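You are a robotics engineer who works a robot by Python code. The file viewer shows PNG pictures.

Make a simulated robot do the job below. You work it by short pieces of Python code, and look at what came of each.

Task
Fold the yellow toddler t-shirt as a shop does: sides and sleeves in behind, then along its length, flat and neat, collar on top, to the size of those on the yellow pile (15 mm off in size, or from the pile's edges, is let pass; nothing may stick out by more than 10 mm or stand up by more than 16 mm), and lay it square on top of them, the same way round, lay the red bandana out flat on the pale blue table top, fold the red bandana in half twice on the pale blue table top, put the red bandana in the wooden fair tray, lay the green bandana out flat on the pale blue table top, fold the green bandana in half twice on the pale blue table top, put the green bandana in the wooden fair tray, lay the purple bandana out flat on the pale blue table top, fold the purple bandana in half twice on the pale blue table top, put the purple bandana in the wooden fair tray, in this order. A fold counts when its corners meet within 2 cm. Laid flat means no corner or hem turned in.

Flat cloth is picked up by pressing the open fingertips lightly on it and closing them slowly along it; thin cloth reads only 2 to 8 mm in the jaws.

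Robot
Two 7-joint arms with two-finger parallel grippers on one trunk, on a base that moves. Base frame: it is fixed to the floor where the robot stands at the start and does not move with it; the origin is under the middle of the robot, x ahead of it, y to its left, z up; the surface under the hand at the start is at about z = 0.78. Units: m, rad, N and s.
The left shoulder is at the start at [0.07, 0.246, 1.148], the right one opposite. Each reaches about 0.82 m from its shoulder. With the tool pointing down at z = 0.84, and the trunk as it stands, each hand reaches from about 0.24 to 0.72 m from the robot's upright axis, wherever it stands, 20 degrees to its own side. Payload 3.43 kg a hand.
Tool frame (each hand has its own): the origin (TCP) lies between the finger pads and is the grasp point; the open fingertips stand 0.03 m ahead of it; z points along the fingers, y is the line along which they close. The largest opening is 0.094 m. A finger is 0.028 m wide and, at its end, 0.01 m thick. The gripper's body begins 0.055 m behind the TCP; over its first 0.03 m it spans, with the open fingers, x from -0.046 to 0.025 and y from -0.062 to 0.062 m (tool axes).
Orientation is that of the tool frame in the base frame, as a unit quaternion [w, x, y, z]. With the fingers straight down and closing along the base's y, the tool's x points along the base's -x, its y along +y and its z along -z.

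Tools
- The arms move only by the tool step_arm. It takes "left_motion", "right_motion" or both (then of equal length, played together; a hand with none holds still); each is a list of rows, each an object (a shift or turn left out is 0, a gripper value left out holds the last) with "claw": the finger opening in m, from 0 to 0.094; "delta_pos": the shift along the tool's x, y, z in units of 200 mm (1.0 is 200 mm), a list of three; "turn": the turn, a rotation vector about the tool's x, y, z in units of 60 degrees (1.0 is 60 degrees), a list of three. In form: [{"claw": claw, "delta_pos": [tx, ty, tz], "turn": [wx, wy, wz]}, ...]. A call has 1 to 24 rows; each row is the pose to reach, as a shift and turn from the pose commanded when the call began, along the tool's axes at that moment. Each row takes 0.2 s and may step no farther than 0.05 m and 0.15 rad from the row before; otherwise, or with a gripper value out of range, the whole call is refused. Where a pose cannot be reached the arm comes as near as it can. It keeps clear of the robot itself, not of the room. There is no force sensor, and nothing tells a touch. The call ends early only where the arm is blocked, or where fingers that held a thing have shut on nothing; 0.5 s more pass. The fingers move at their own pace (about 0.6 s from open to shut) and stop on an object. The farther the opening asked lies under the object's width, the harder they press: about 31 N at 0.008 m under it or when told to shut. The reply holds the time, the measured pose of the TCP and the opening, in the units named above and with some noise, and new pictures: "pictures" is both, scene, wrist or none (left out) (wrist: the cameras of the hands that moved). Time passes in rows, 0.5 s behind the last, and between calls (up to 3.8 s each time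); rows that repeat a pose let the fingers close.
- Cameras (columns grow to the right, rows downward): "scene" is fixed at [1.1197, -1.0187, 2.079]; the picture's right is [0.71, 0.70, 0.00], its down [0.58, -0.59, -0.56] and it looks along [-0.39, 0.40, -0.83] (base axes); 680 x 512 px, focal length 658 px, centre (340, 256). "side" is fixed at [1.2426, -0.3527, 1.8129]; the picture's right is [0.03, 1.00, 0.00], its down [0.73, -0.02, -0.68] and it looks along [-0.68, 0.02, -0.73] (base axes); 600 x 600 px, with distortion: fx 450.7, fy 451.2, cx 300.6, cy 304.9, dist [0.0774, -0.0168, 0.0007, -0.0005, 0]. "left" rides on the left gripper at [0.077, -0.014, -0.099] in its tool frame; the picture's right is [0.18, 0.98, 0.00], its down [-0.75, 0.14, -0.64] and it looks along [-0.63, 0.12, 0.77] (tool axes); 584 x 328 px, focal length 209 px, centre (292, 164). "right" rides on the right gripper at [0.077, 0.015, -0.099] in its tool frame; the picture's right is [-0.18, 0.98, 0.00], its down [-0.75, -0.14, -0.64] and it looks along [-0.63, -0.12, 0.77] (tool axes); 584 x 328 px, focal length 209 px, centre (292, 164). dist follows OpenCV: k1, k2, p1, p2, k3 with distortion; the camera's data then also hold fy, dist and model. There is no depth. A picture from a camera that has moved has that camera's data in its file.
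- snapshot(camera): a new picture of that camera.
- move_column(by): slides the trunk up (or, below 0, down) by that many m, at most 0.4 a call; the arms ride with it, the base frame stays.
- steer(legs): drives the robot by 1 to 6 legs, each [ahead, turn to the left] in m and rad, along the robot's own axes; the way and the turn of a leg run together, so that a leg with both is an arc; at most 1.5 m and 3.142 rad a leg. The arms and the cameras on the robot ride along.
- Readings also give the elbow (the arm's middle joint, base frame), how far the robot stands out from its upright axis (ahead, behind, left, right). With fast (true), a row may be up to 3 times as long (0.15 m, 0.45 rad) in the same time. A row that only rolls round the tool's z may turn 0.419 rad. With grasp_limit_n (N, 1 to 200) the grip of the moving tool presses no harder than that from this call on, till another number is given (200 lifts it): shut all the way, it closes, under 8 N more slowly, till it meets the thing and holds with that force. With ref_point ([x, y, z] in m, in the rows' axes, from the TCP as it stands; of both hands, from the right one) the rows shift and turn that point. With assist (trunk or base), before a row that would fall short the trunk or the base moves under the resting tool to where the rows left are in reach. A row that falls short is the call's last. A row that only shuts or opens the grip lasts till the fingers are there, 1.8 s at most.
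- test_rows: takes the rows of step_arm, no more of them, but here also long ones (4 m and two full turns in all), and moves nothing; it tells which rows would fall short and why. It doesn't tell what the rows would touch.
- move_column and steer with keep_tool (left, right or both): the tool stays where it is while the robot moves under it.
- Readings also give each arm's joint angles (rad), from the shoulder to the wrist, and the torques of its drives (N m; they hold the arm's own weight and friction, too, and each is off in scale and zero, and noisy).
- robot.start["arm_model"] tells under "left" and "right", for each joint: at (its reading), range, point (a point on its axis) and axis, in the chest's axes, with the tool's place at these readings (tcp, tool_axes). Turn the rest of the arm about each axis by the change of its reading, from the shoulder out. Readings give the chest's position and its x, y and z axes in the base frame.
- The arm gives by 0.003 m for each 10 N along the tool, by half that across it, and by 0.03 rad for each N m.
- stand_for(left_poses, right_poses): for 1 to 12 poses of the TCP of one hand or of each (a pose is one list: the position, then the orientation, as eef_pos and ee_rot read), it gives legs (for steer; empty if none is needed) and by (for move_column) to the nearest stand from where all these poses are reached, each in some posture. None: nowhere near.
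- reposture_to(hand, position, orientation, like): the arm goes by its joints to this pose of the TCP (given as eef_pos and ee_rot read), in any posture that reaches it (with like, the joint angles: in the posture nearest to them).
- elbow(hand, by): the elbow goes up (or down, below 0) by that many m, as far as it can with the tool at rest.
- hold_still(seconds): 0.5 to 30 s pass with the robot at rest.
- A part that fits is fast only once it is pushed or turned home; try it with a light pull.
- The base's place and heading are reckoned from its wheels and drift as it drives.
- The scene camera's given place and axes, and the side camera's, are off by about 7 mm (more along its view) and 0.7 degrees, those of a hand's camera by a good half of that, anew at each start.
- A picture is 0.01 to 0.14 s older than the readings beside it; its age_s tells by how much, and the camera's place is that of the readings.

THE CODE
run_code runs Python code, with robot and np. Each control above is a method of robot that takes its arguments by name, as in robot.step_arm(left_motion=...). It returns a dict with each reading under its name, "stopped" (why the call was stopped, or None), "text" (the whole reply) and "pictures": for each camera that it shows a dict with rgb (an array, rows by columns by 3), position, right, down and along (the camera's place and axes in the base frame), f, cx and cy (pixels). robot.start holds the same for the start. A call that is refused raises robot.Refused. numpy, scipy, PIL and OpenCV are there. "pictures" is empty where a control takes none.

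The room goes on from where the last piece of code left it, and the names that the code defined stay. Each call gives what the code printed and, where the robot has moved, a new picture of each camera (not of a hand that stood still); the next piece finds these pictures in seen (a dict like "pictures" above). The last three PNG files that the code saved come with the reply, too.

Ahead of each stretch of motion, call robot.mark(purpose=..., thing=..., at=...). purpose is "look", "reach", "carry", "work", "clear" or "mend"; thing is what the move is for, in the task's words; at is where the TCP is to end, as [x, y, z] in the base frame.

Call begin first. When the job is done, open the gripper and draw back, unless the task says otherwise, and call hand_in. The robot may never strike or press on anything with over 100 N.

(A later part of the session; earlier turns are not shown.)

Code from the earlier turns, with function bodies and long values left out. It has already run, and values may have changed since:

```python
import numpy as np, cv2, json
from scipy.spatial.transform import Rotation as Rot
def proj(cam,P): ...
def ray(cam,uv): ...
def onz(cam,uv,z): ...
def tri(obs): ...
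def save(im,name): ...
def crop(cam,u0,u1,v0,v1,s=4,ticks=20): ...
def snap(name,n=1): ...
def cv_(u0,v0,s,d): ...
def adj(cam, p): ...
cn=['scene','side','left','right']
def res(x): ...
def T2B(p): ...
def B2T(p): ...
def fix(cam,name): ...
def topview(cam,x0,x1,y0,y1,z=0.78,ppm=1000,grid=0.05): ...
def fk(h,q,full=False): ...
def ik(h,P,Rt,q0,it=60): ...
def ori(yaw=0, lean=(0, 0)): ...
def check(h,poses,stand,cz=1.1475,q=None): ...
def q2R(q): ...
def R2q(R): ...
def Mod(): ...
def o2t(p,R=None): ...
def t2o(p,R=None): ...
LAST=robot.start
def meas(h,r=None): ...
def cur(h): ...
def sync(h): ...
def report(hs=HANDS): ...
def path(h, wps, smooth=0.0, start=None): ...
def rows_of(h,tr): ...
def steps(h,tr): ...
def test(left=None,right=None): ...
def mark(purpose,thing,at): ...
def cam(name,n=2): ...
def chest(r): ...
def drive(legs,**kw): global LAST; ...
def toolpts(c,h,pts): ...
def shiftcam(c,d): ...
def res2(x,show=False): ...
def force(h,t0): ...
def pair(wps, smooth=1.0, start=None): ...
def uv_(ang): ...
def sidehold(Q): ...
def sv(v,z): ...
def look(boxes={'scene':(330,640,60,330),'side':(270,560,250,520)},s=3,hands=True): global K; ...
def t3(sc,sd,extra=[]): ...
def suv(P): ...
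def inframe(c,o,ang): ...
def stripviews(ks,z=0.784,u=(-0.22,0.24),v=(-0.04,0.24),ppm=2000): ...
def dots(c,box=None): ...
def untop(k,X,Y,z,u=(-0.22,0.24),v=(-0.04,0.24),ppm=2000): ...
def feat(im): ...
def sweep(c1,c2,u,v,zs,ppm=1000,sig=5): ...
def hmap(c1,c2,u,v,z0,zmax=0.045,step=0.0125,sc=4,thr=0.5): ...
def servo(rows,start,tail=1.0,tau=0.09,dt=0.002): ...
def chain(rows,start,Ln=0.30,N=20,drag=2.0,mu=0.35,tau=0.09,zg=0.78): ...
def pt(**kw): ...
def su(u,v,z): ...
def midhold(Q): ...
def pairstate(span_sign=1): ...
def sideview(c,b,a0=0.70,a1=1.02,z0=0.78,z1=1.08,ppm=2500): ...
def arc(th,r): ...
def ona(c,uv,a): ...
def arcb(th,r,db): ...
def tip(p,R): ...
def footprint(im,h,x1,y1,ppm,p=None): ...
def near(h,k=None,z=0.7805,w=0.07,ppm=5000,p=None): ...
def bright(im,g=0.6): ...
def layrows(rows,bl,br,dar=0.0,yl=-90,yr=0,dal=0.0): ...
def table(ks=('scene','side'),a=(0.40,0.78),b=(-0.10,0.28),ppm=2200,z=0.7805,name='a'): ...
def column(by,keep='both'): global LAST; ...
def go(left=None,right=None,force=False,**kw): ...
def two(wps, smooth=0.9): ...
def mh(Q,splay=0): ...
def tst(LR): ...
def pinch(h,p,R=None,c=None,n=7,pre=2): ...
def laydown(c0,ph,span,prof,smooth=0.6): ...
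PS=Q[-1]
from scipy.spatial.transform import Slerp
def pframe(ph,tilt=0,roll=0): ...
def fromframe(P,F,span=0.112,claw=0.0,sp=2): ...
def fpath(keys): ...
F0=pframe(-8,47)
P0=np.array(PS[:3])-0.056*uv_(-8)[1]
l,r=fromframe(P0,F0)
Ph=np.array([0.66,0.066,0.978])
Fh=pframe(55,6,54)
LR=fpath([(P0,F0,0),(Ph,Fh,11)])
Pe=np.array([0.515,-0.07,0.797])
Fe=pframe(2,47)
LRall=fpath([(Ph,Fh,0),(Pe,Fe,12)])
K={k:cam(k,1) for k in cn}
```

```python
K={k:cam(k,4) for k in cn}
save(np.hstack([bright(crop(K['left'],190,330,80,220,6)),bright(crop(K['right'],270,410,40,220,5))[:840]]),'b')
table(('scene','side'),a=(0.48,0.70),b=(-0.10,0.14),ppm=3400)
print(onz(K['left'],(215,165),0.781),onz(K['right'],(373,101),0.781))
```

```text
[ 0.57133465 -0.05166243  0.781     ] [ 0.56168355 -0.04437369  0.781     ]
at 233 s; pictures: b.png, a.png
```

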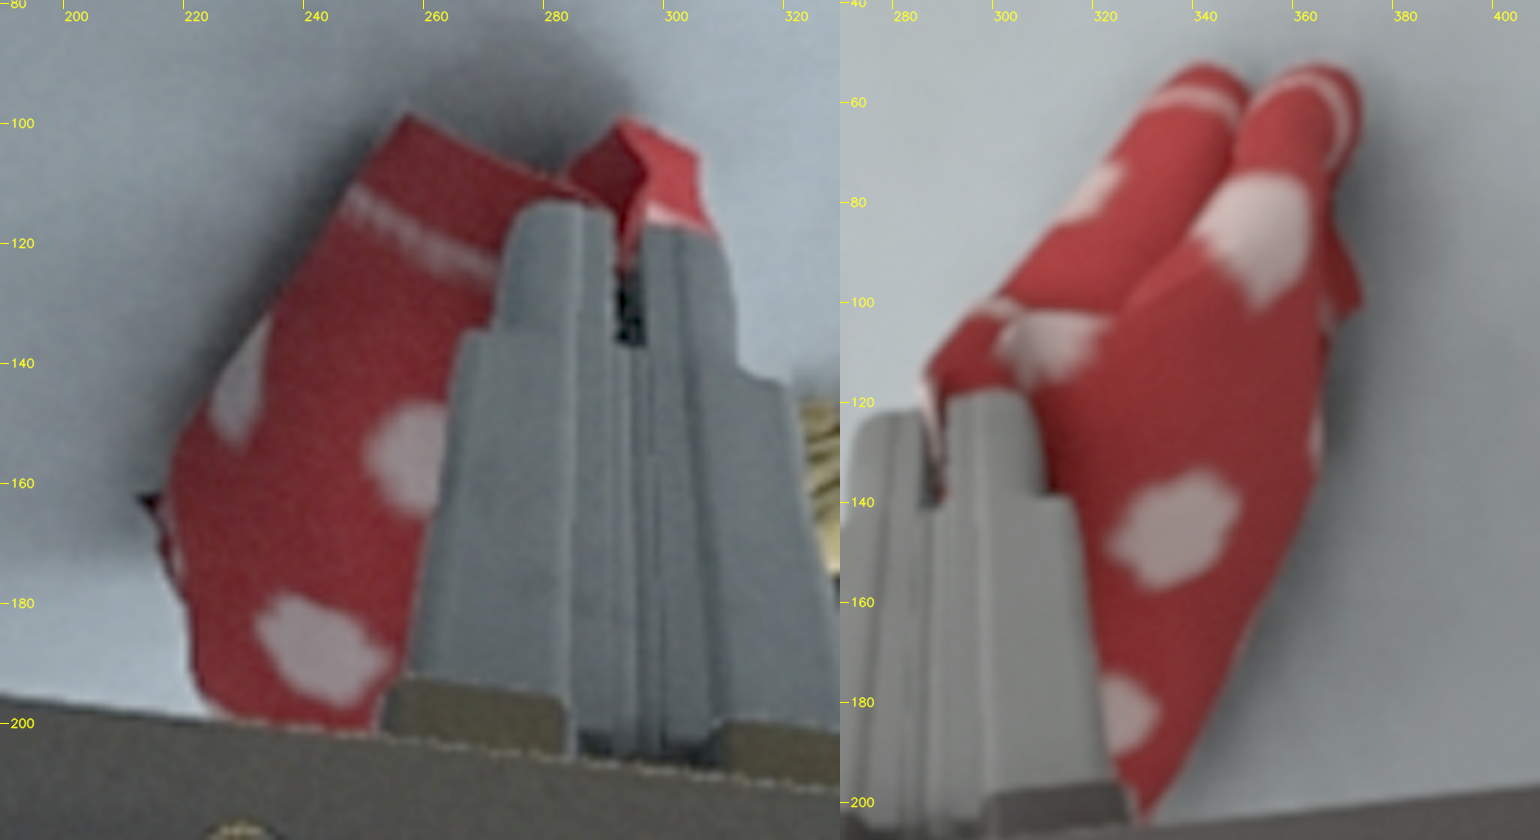

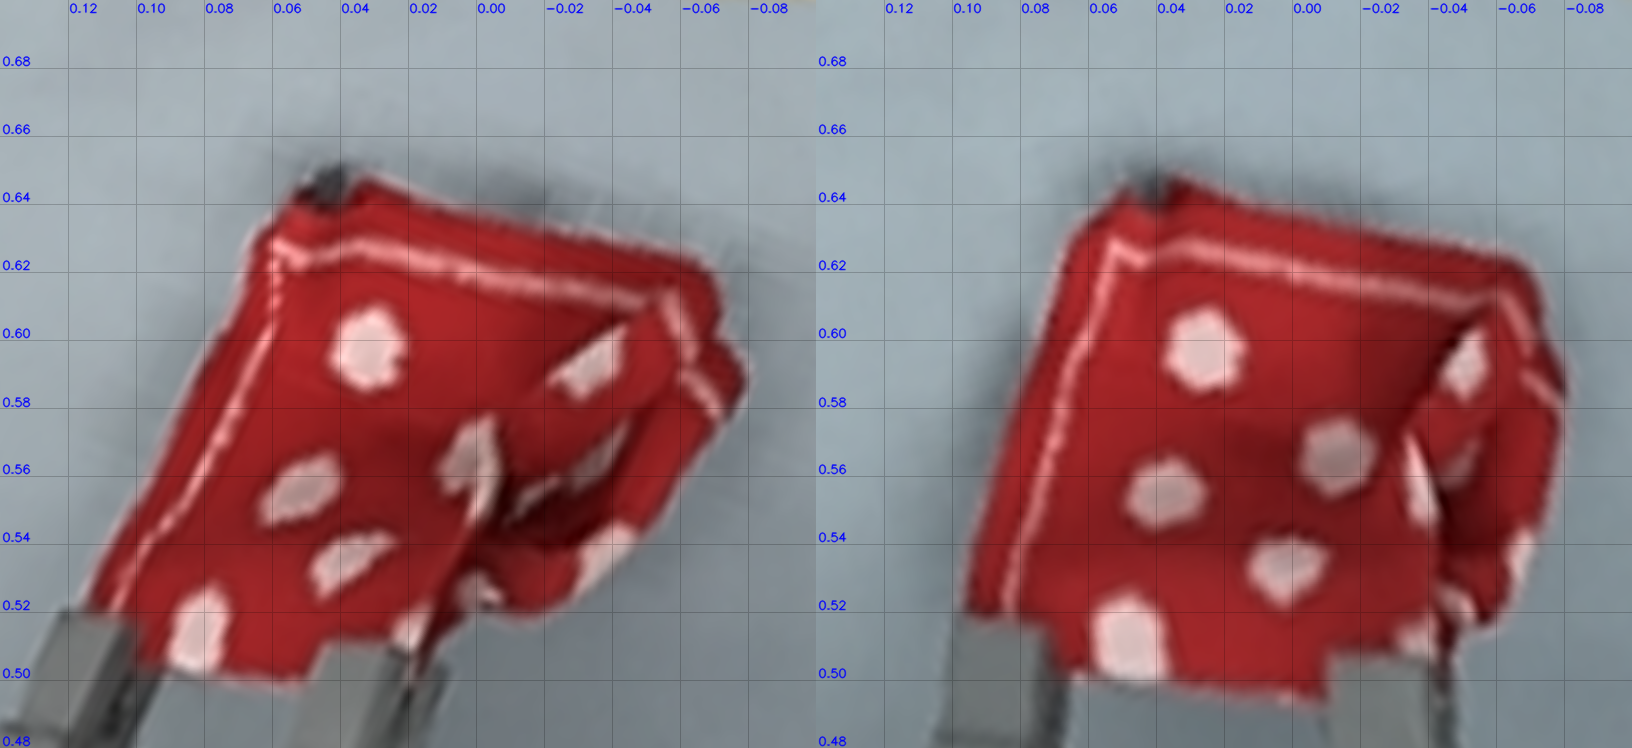

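```python
sl=Slerp([0,1],Rot.concatenate([Fh,Fe]));Pn=Ph+(Pe-Ph)*7/12;Fn=sl(7/12)
Ph2=np.array([0.655,0.03,0.985]);Fh2=pframe(50,2,50)
LR=fpath([(Pn,Fn,0),(Ph2,Fh2,7)]);print(tst(LR))
mark('mend','red bandana',Ph2)
go(*LR)
K={k:cam(k,1) for k in cn}
save(np.hstack([crop(K['scene'],350,510,130,290,5),crop(K['side'],260,420,290,450,5)]),'a')
save(np.hstack([bright(crop(K[k],200,380,10,190,5)) for k in ('left','right')]),'b')
```

```text
every row is in reach
left at [0.5813 0.0908 0.9192] off mm [0.2 0.2 1.5] rot [-0.    -0.004 -0.   ] grip 0.0017 q [ 1.84  0.8   0.57  2.5  -2.86 -1.3   2.34]
right at [0.6367 0.0436 1.0058] off mm [-0.6  0.1  0.7] rot [ 0.001  0.005 -0.007] grip 0.0023 q [ 1.39 -0.1   1.5   1.62 -1.5  -2.51 -0.13]
at 237 s; pictures: scene, right, left, side, a.png, b.png
```

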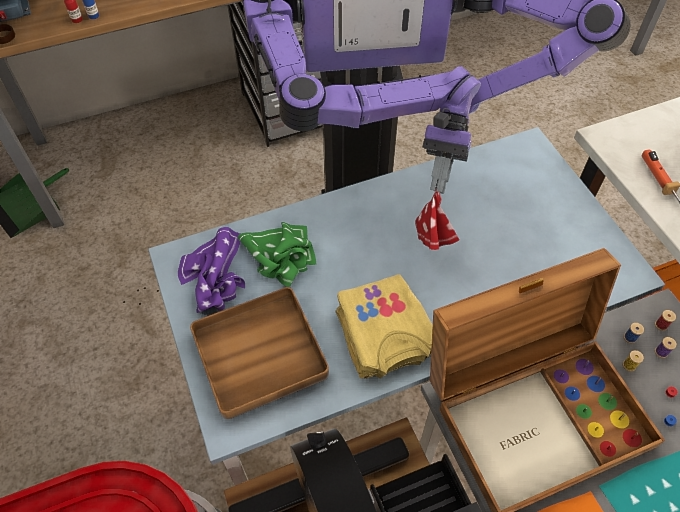

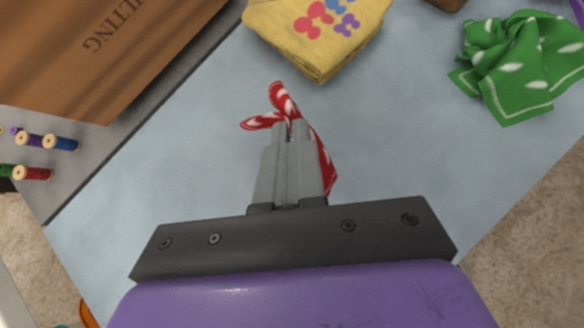

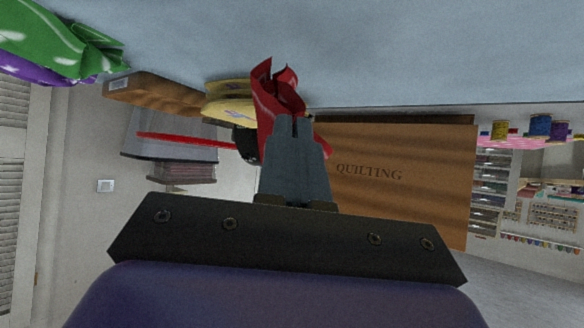

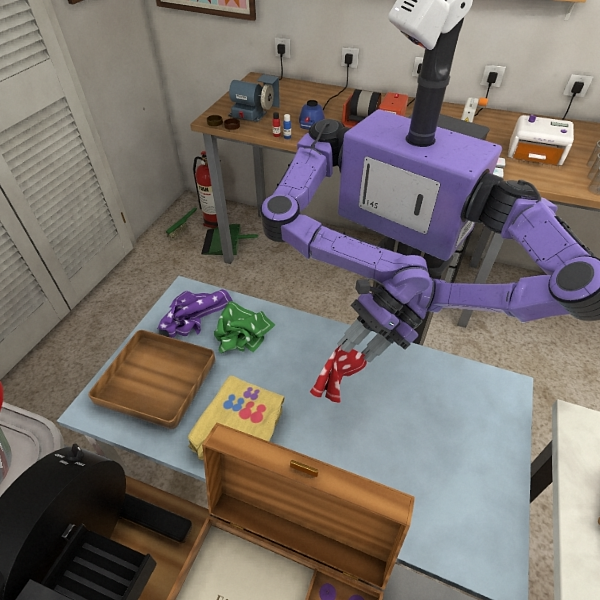

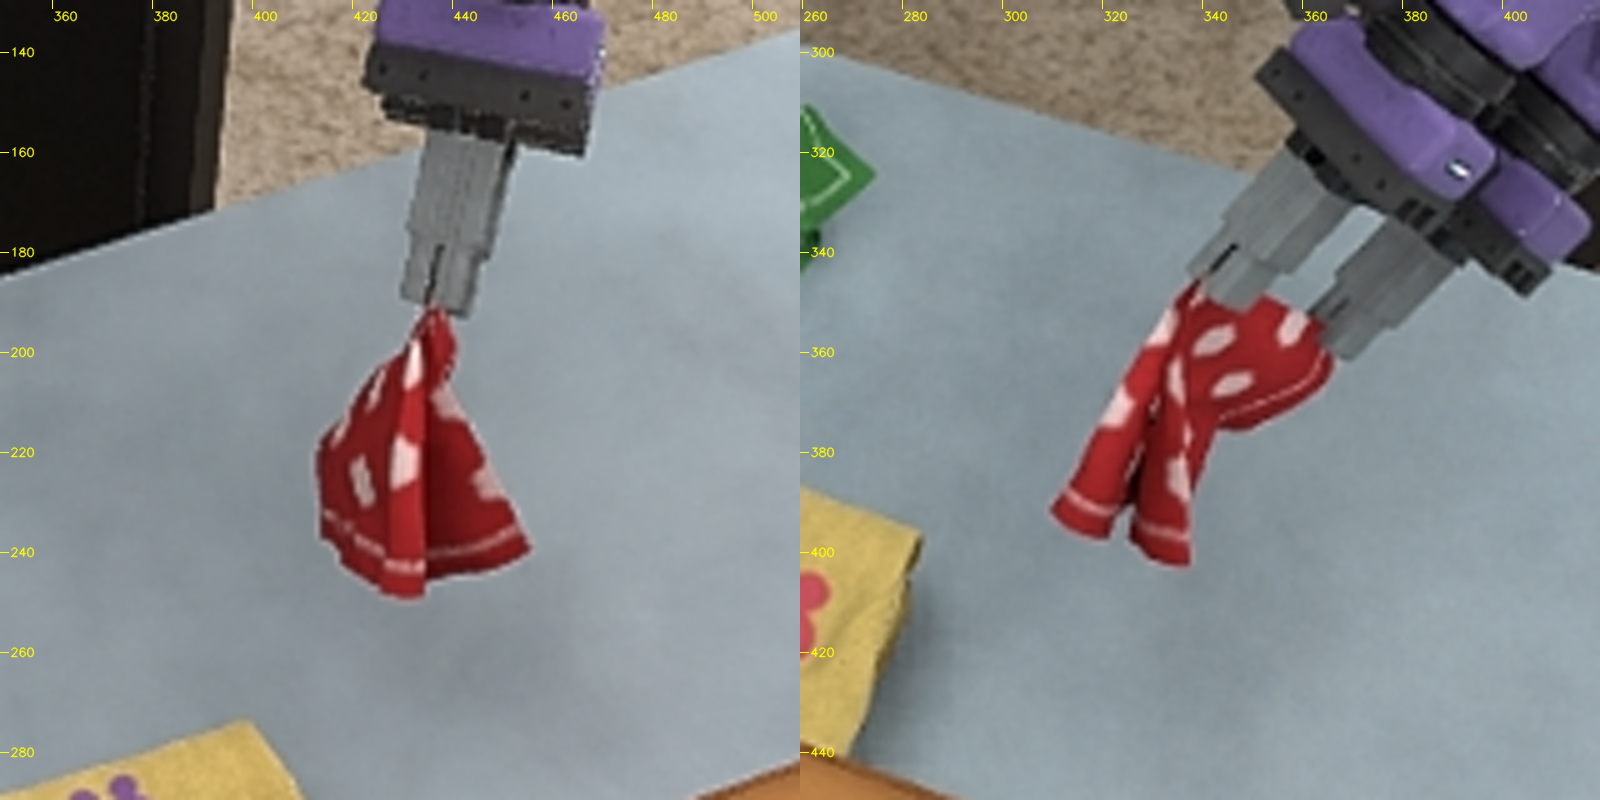

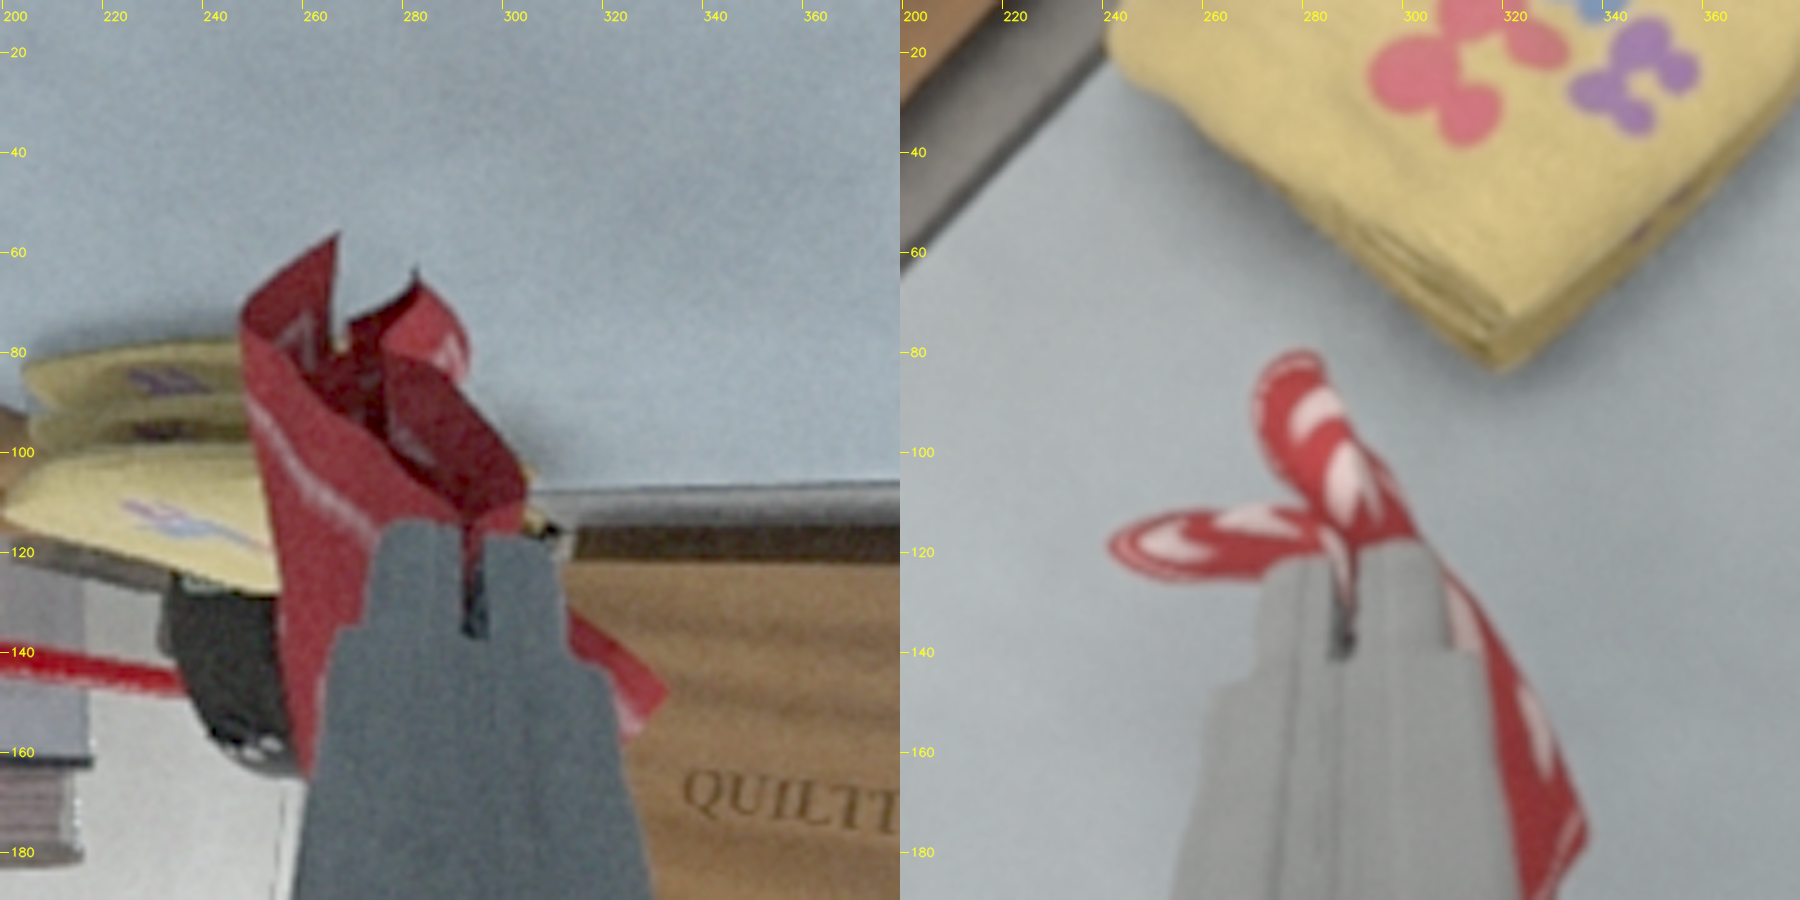

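```python
Ph3=np.array([0.712,-0.01,0.952]);Fh3=pframe(-4,10,12)
LR=fpath([(Ph2,Fh2,0),(Ph3,Fh3,9)]);print(tst(LR))
mark('mend','red bandana',Ph3)
go(*LR)
K={k:cam(k,1) for k in cn}
save(np.hstack([crop(K['scene'],360,520,150,310,5),crop(K['side'],260,420,310,470,5)]),'a')
save(np.hstack([bright(crop(K[k],200,380,10,190,5)) for k in ('left','right')]),'b')
```

```text
every row is in reach
left at [0.7152 0.1071 0.9587] off mm [0.3 0.3 1.3] rot [0.003 0.004 0.003] grip 0.0017 q [ 2.46 -0.12  0.03  1.92 -2.54  0.44  1.14]
right at [ 0.7069 -0.004   0.9819] off mm [-0.2  0.6  0.8] rot [ 0.001  0.002 -0.003] grip 0.0023 q [ 1.33 -0.02  1.75  1.23 -1.37 -2.11  0.11]
at 241 s; pictures: scene, right, left, side, a.png, b.png
```

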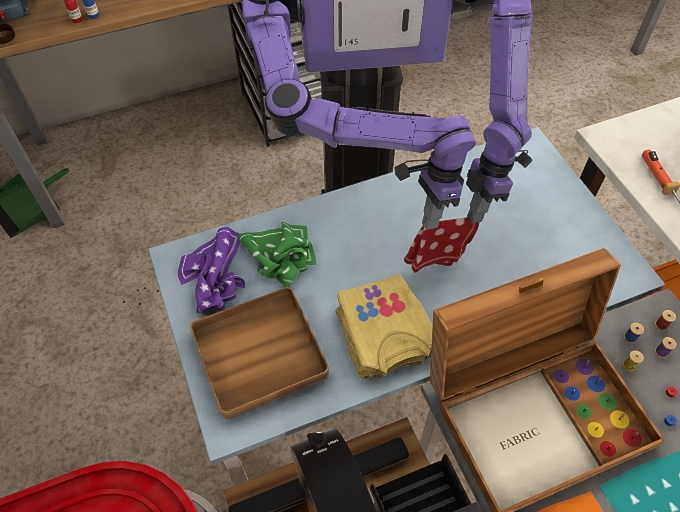

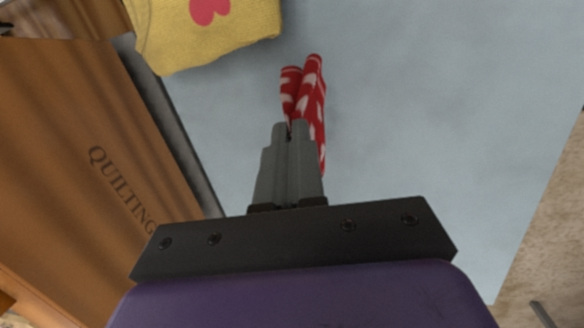

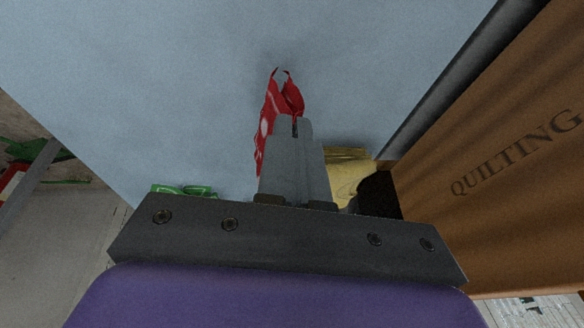

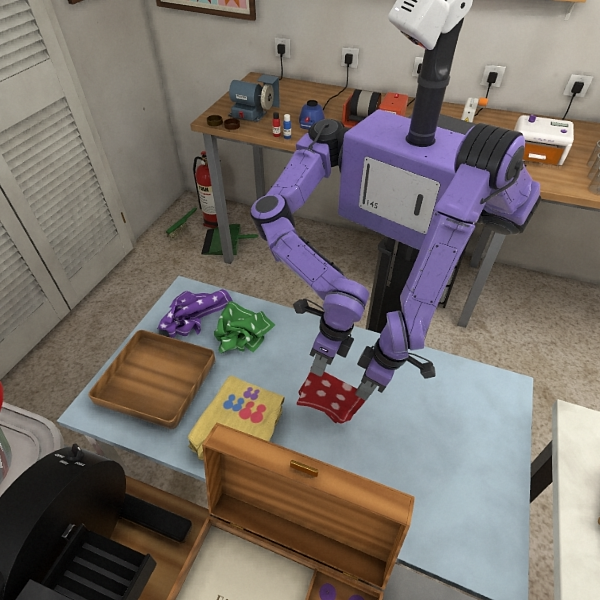

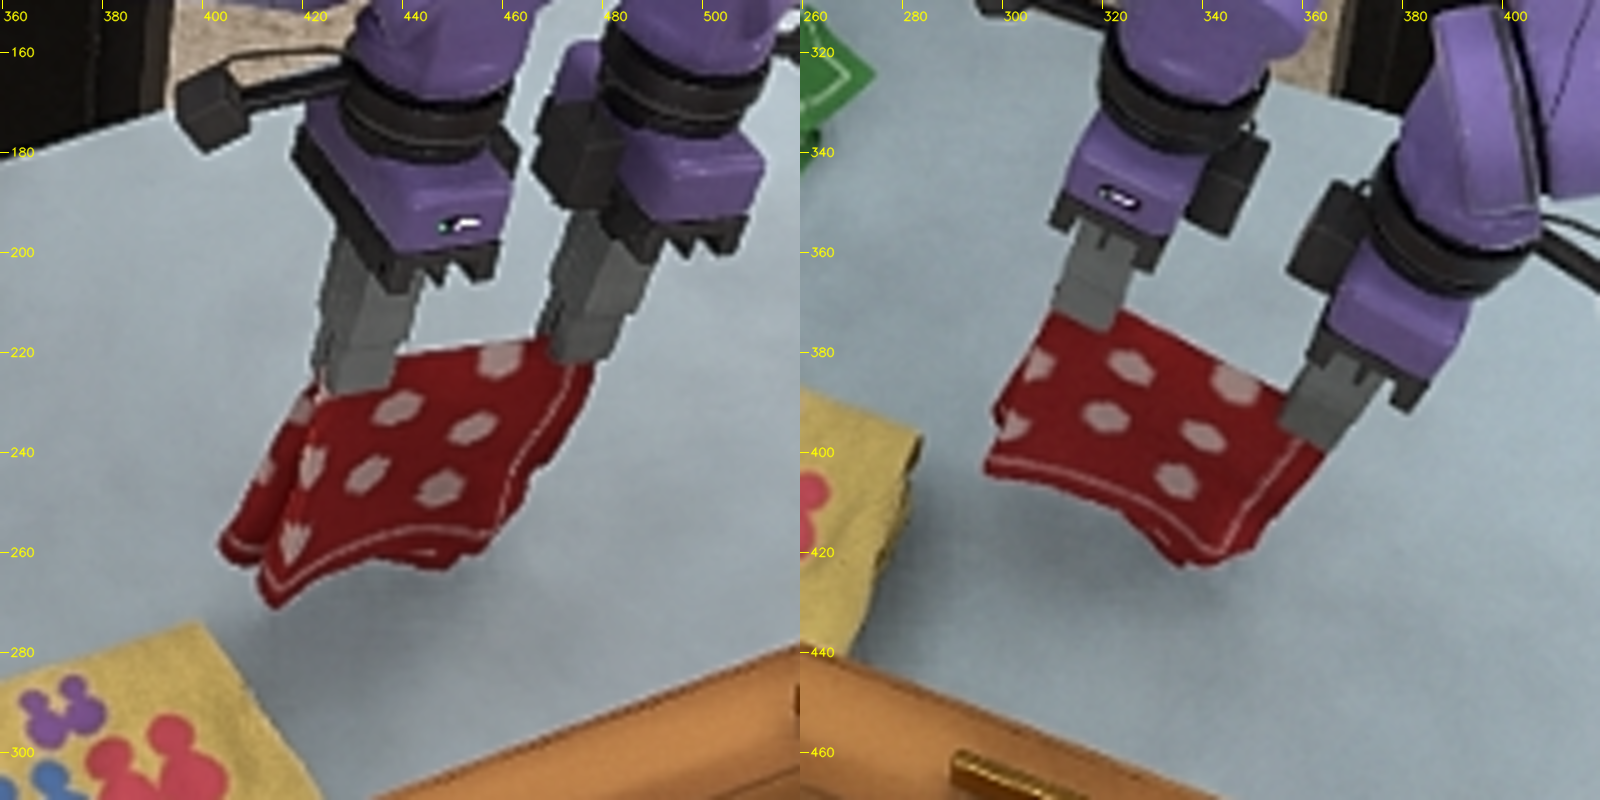

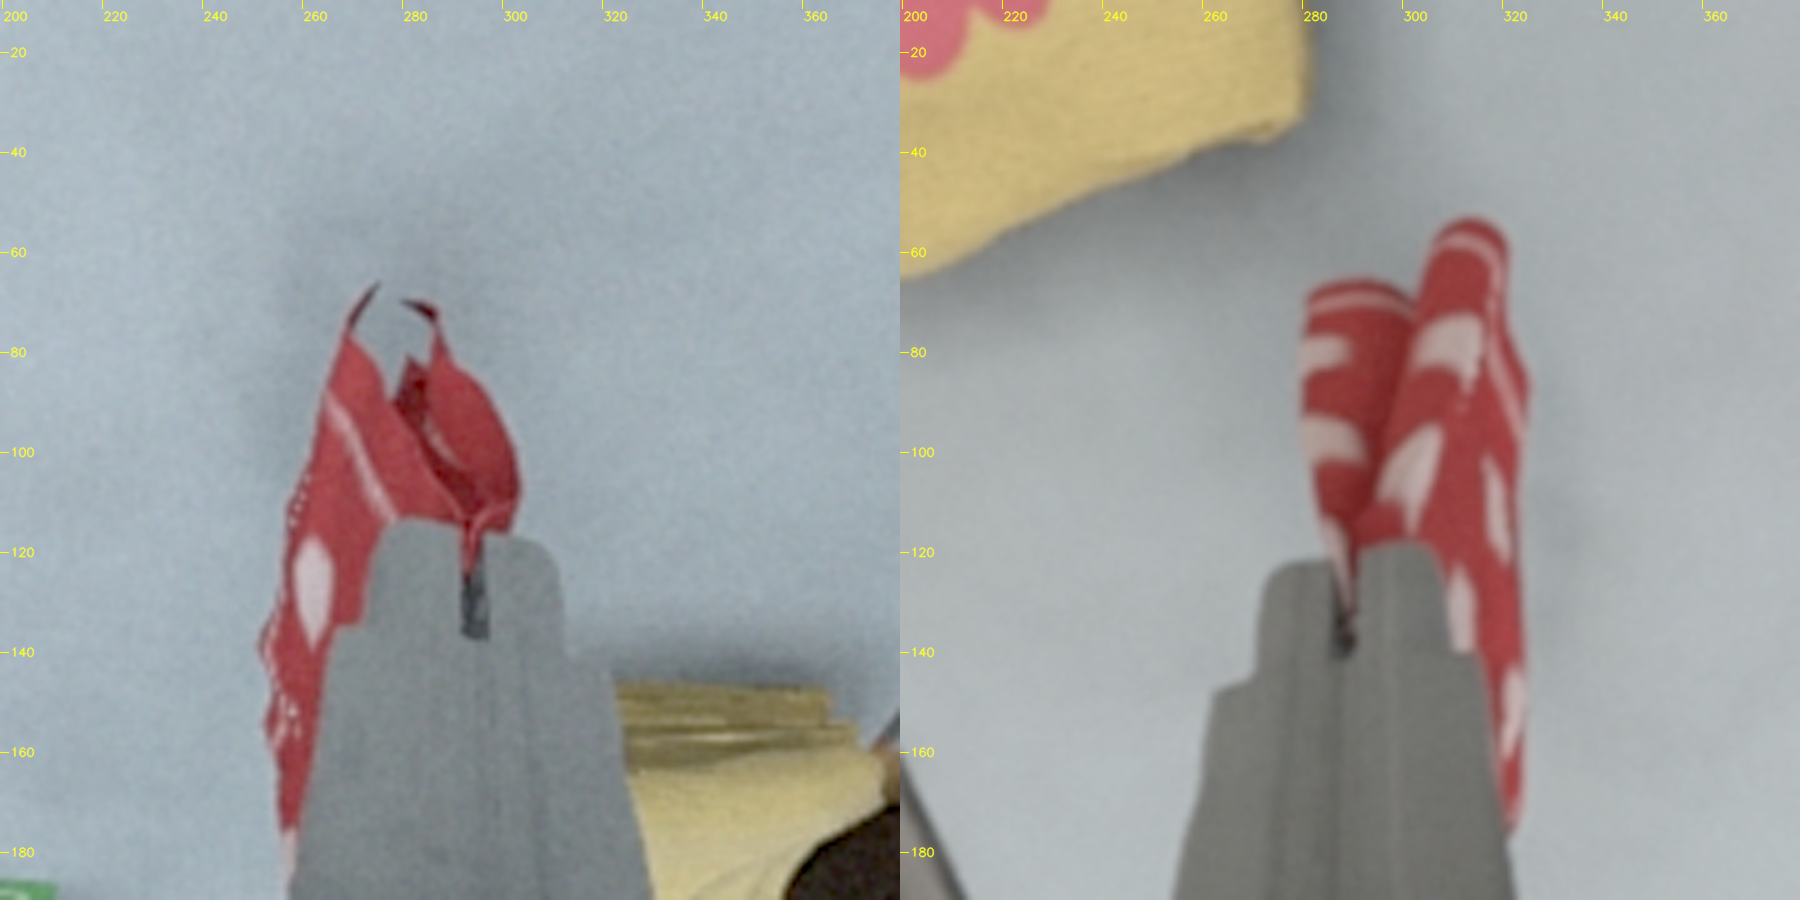

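```python
keys=[(Ph3,Fh3,0),((0.66,-0.012,0.915),pframe(-3,26,10),3),((0.595,-0.014,0.862),pframe(-2,38,6),3),((0.53,-0.016,0.797),pframe(0,47,0),4)]
LR=fpath(keys);t=tst(LR);print(t)
print(LAST.keys())
print({k:LAST[k] for k in LAST if 'elbow' in k})
```

```text
every row is in reach
dict_keys(['stopped', 'text', 't', 'left_eef_pos', 'left_ee_rot', 'left_grip_width', 'left_joint angles', 'left_joint torques', 'left_elbow', 'right_eef_pos', 'right_ee_rot', 'right_grip_width', 'right_joint angles', 'right_joint torques', 'right_elbow', "left joints allow a turn about the tool's z of", "right joints allow a turn about the tool's z of", 'trunk travel left (down, up)', 'robot x, y, heading', 'stands out', 'chest position', 'chest axes', 'pictures'])
{'left_elbow': [0.536, -0.005, 1.412], 'right_elbow': [0.331, -0.384, 1.145]}
at 241 s; pictures: scene, side
```

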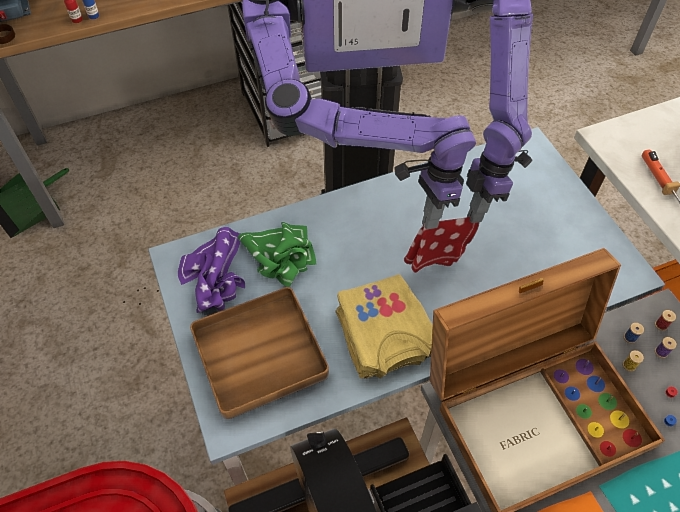

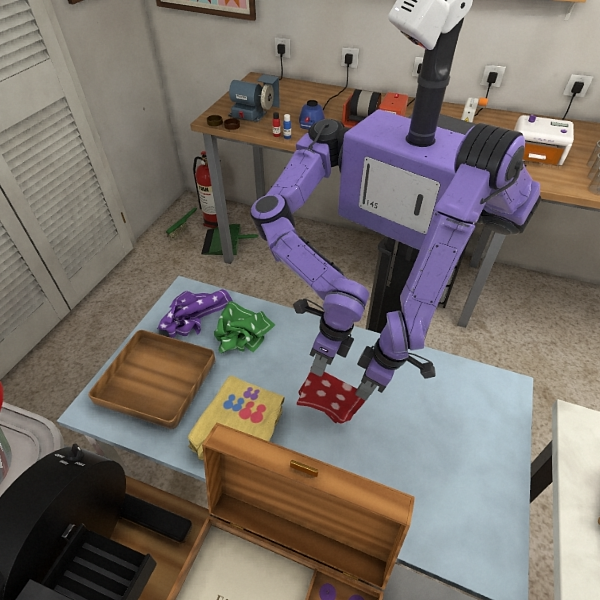

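```python
mark('work','red bandana',(0.51,0.04,0.817))
go(*LR)
K={k:cam(k,2) for k in cn}
table(('scene','side'),a=(0.49,0.71),b=(-0.08,0.16),ppm=3400)
save(np.hstack([bright(crop(K['left'],250,410,40,200,5)),bright(crop(K['right'],180,340,40,200,5))]),'b')
```

```text
left at [0.5085 0.0972 0.818 ] off mm [0.5 0.2 0.6] rot [ 0.004  0.004 -0.002] grip 0.0017 q [ 1.71 -0.18  0.51  2.25 -1.91 -1.82  2.04]
right at [ 0.508  -0.0166  0.8186] off mm [-0.   0.5  1.2] rot [-0.002  0.006 -0.003] grip 0.0023 q [ 0.97  0.48  1.16  2.12 -2.73 -1.67  0.68]
at 244 s; pictures: scene, right, left, side, a.png, b.png
```

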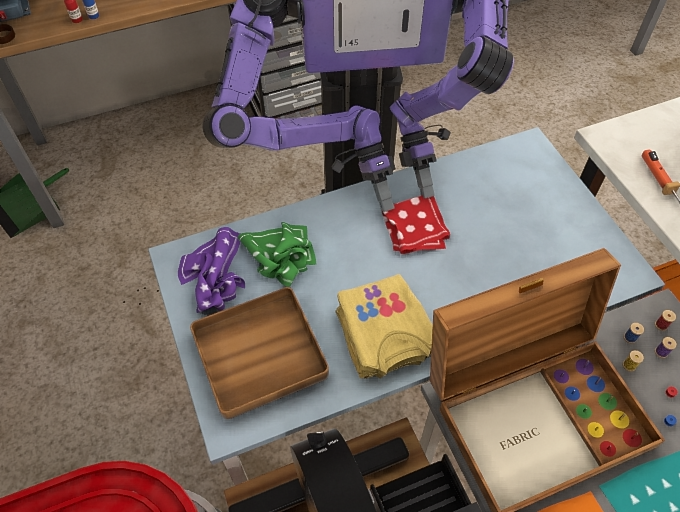

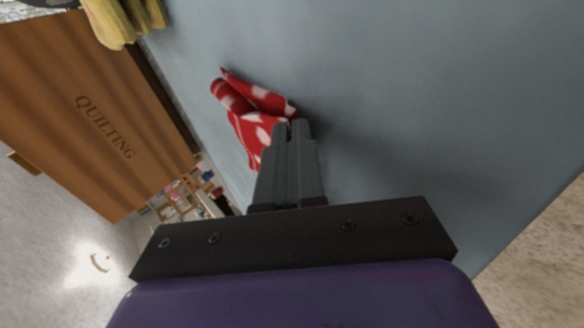

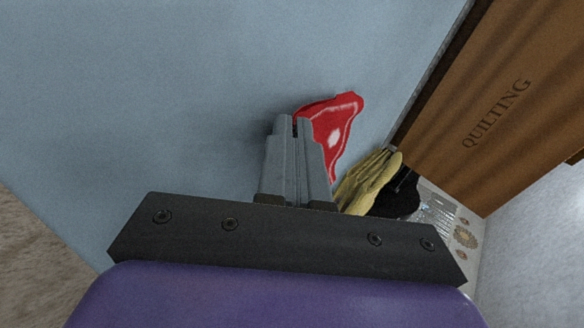

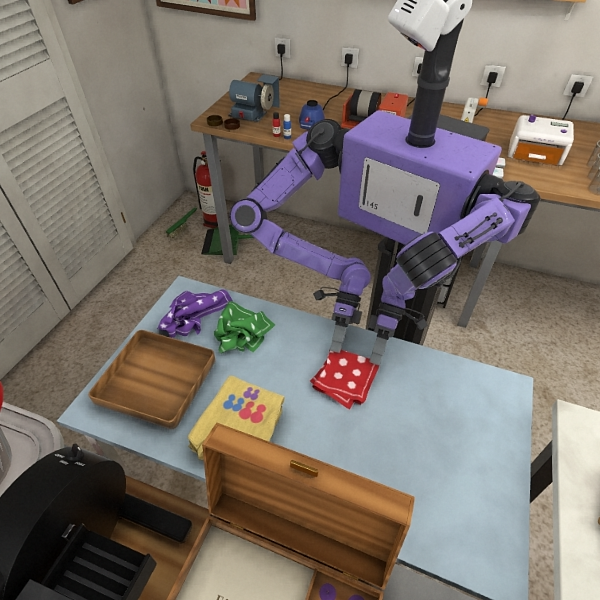

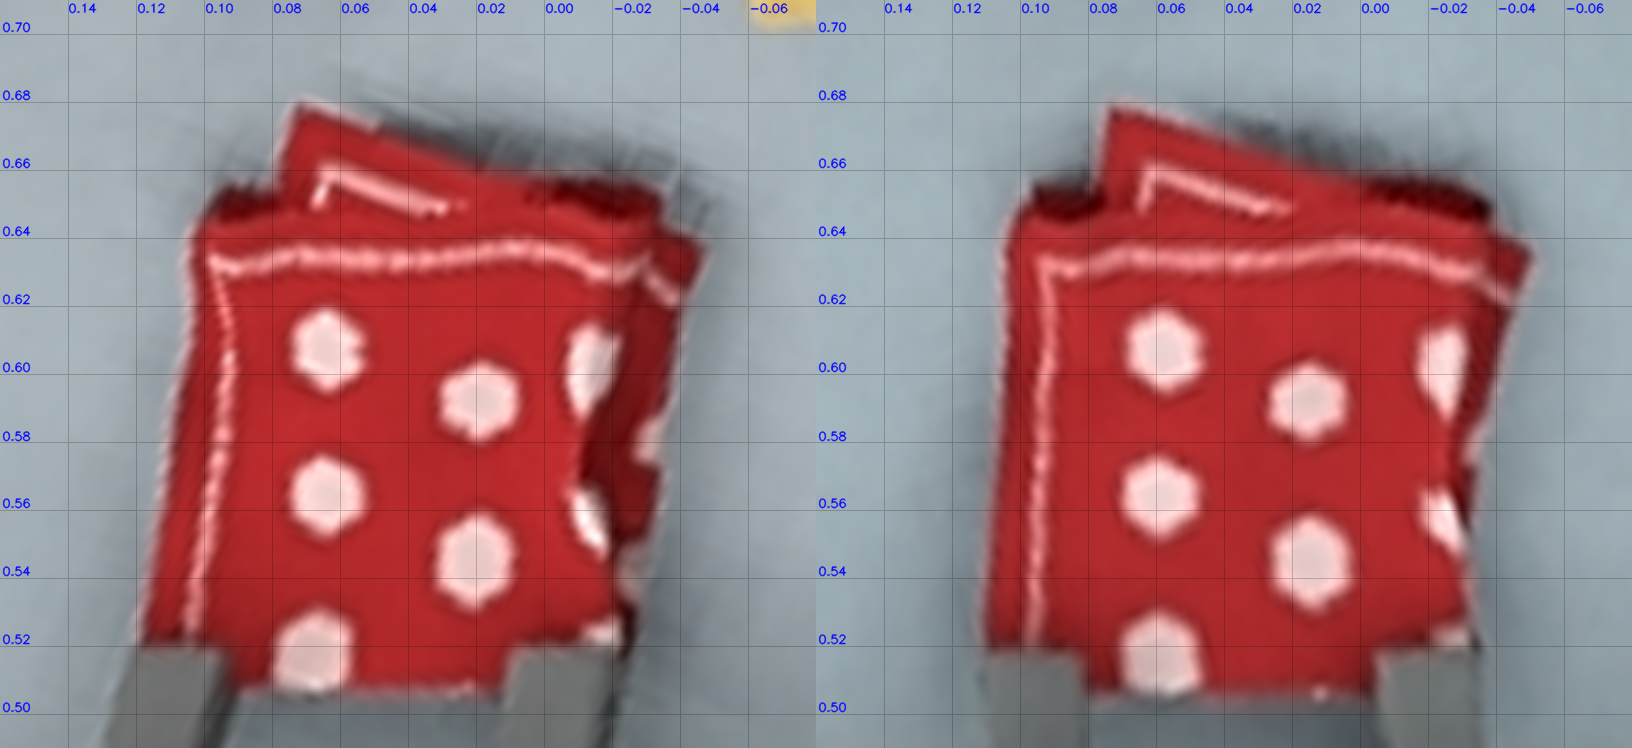

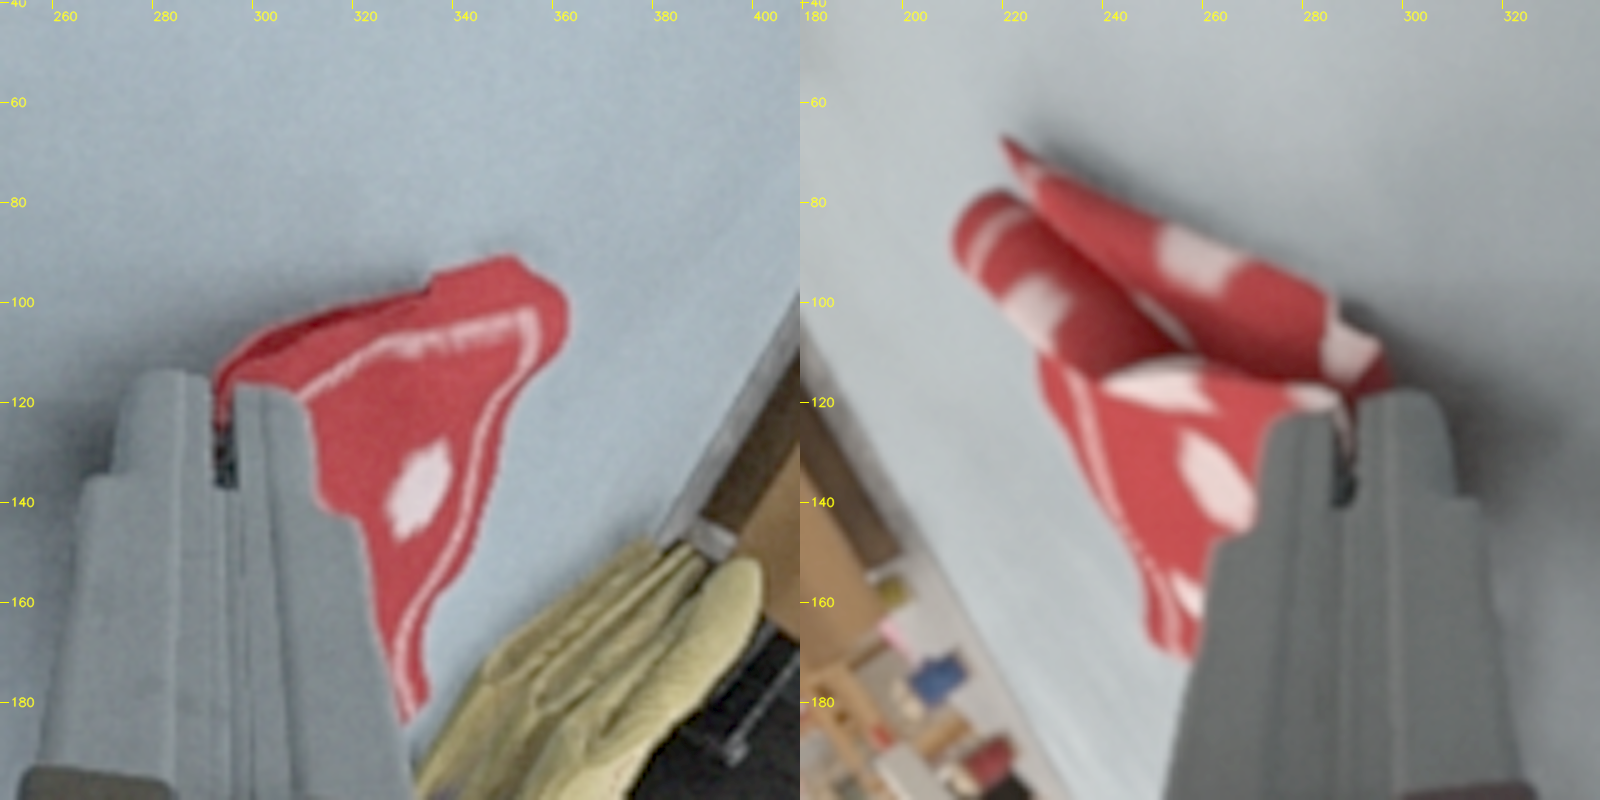

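```python
mark('mend','red bandana',(0.636,0.087,0.81))
def T(p,yaw,lean=(0,0),c=None,n=3):
    R=ori(yaw,lean);return (tip(p,R),R,c,n)
Lp=path('left',[T((0.53,0.096,0.798),-90,(47,-2),0.018,3),T((0.503,0.097,0.804),-90,(46,-2),0.018,3)])
Lp+=path('left',[T((0.505,0.108,0.835),-92,(28,0),0.03,3),T((0.57,0.112,0.858),-104,(8,0),0.06,4),T((0.634,0.092,0.835),-120,(0,0),0.072,4)],0.7,start=Lp[-1])
go(Lp)
K={k:cam(k,3) for k in cn}
table(('scene','left'),a=(0.49,0.71),b=(-0.08,0.16),ppm=3400)
save(np.hstack([near('left'),bright(crop(K['left'],200,400,50,190,5))]),'b')
```

```text
left at [0.6336 0.0928 0.8658] off mm [-0.4  0.8  0.8] rot [0.002 0.004 0.005] grip 0.0725 q [ 1.91  0.5   0.73  1.9  -1.19 -1.   -0.32]
at 248 s; pictures: scene, left, side, a.png, b.png
```

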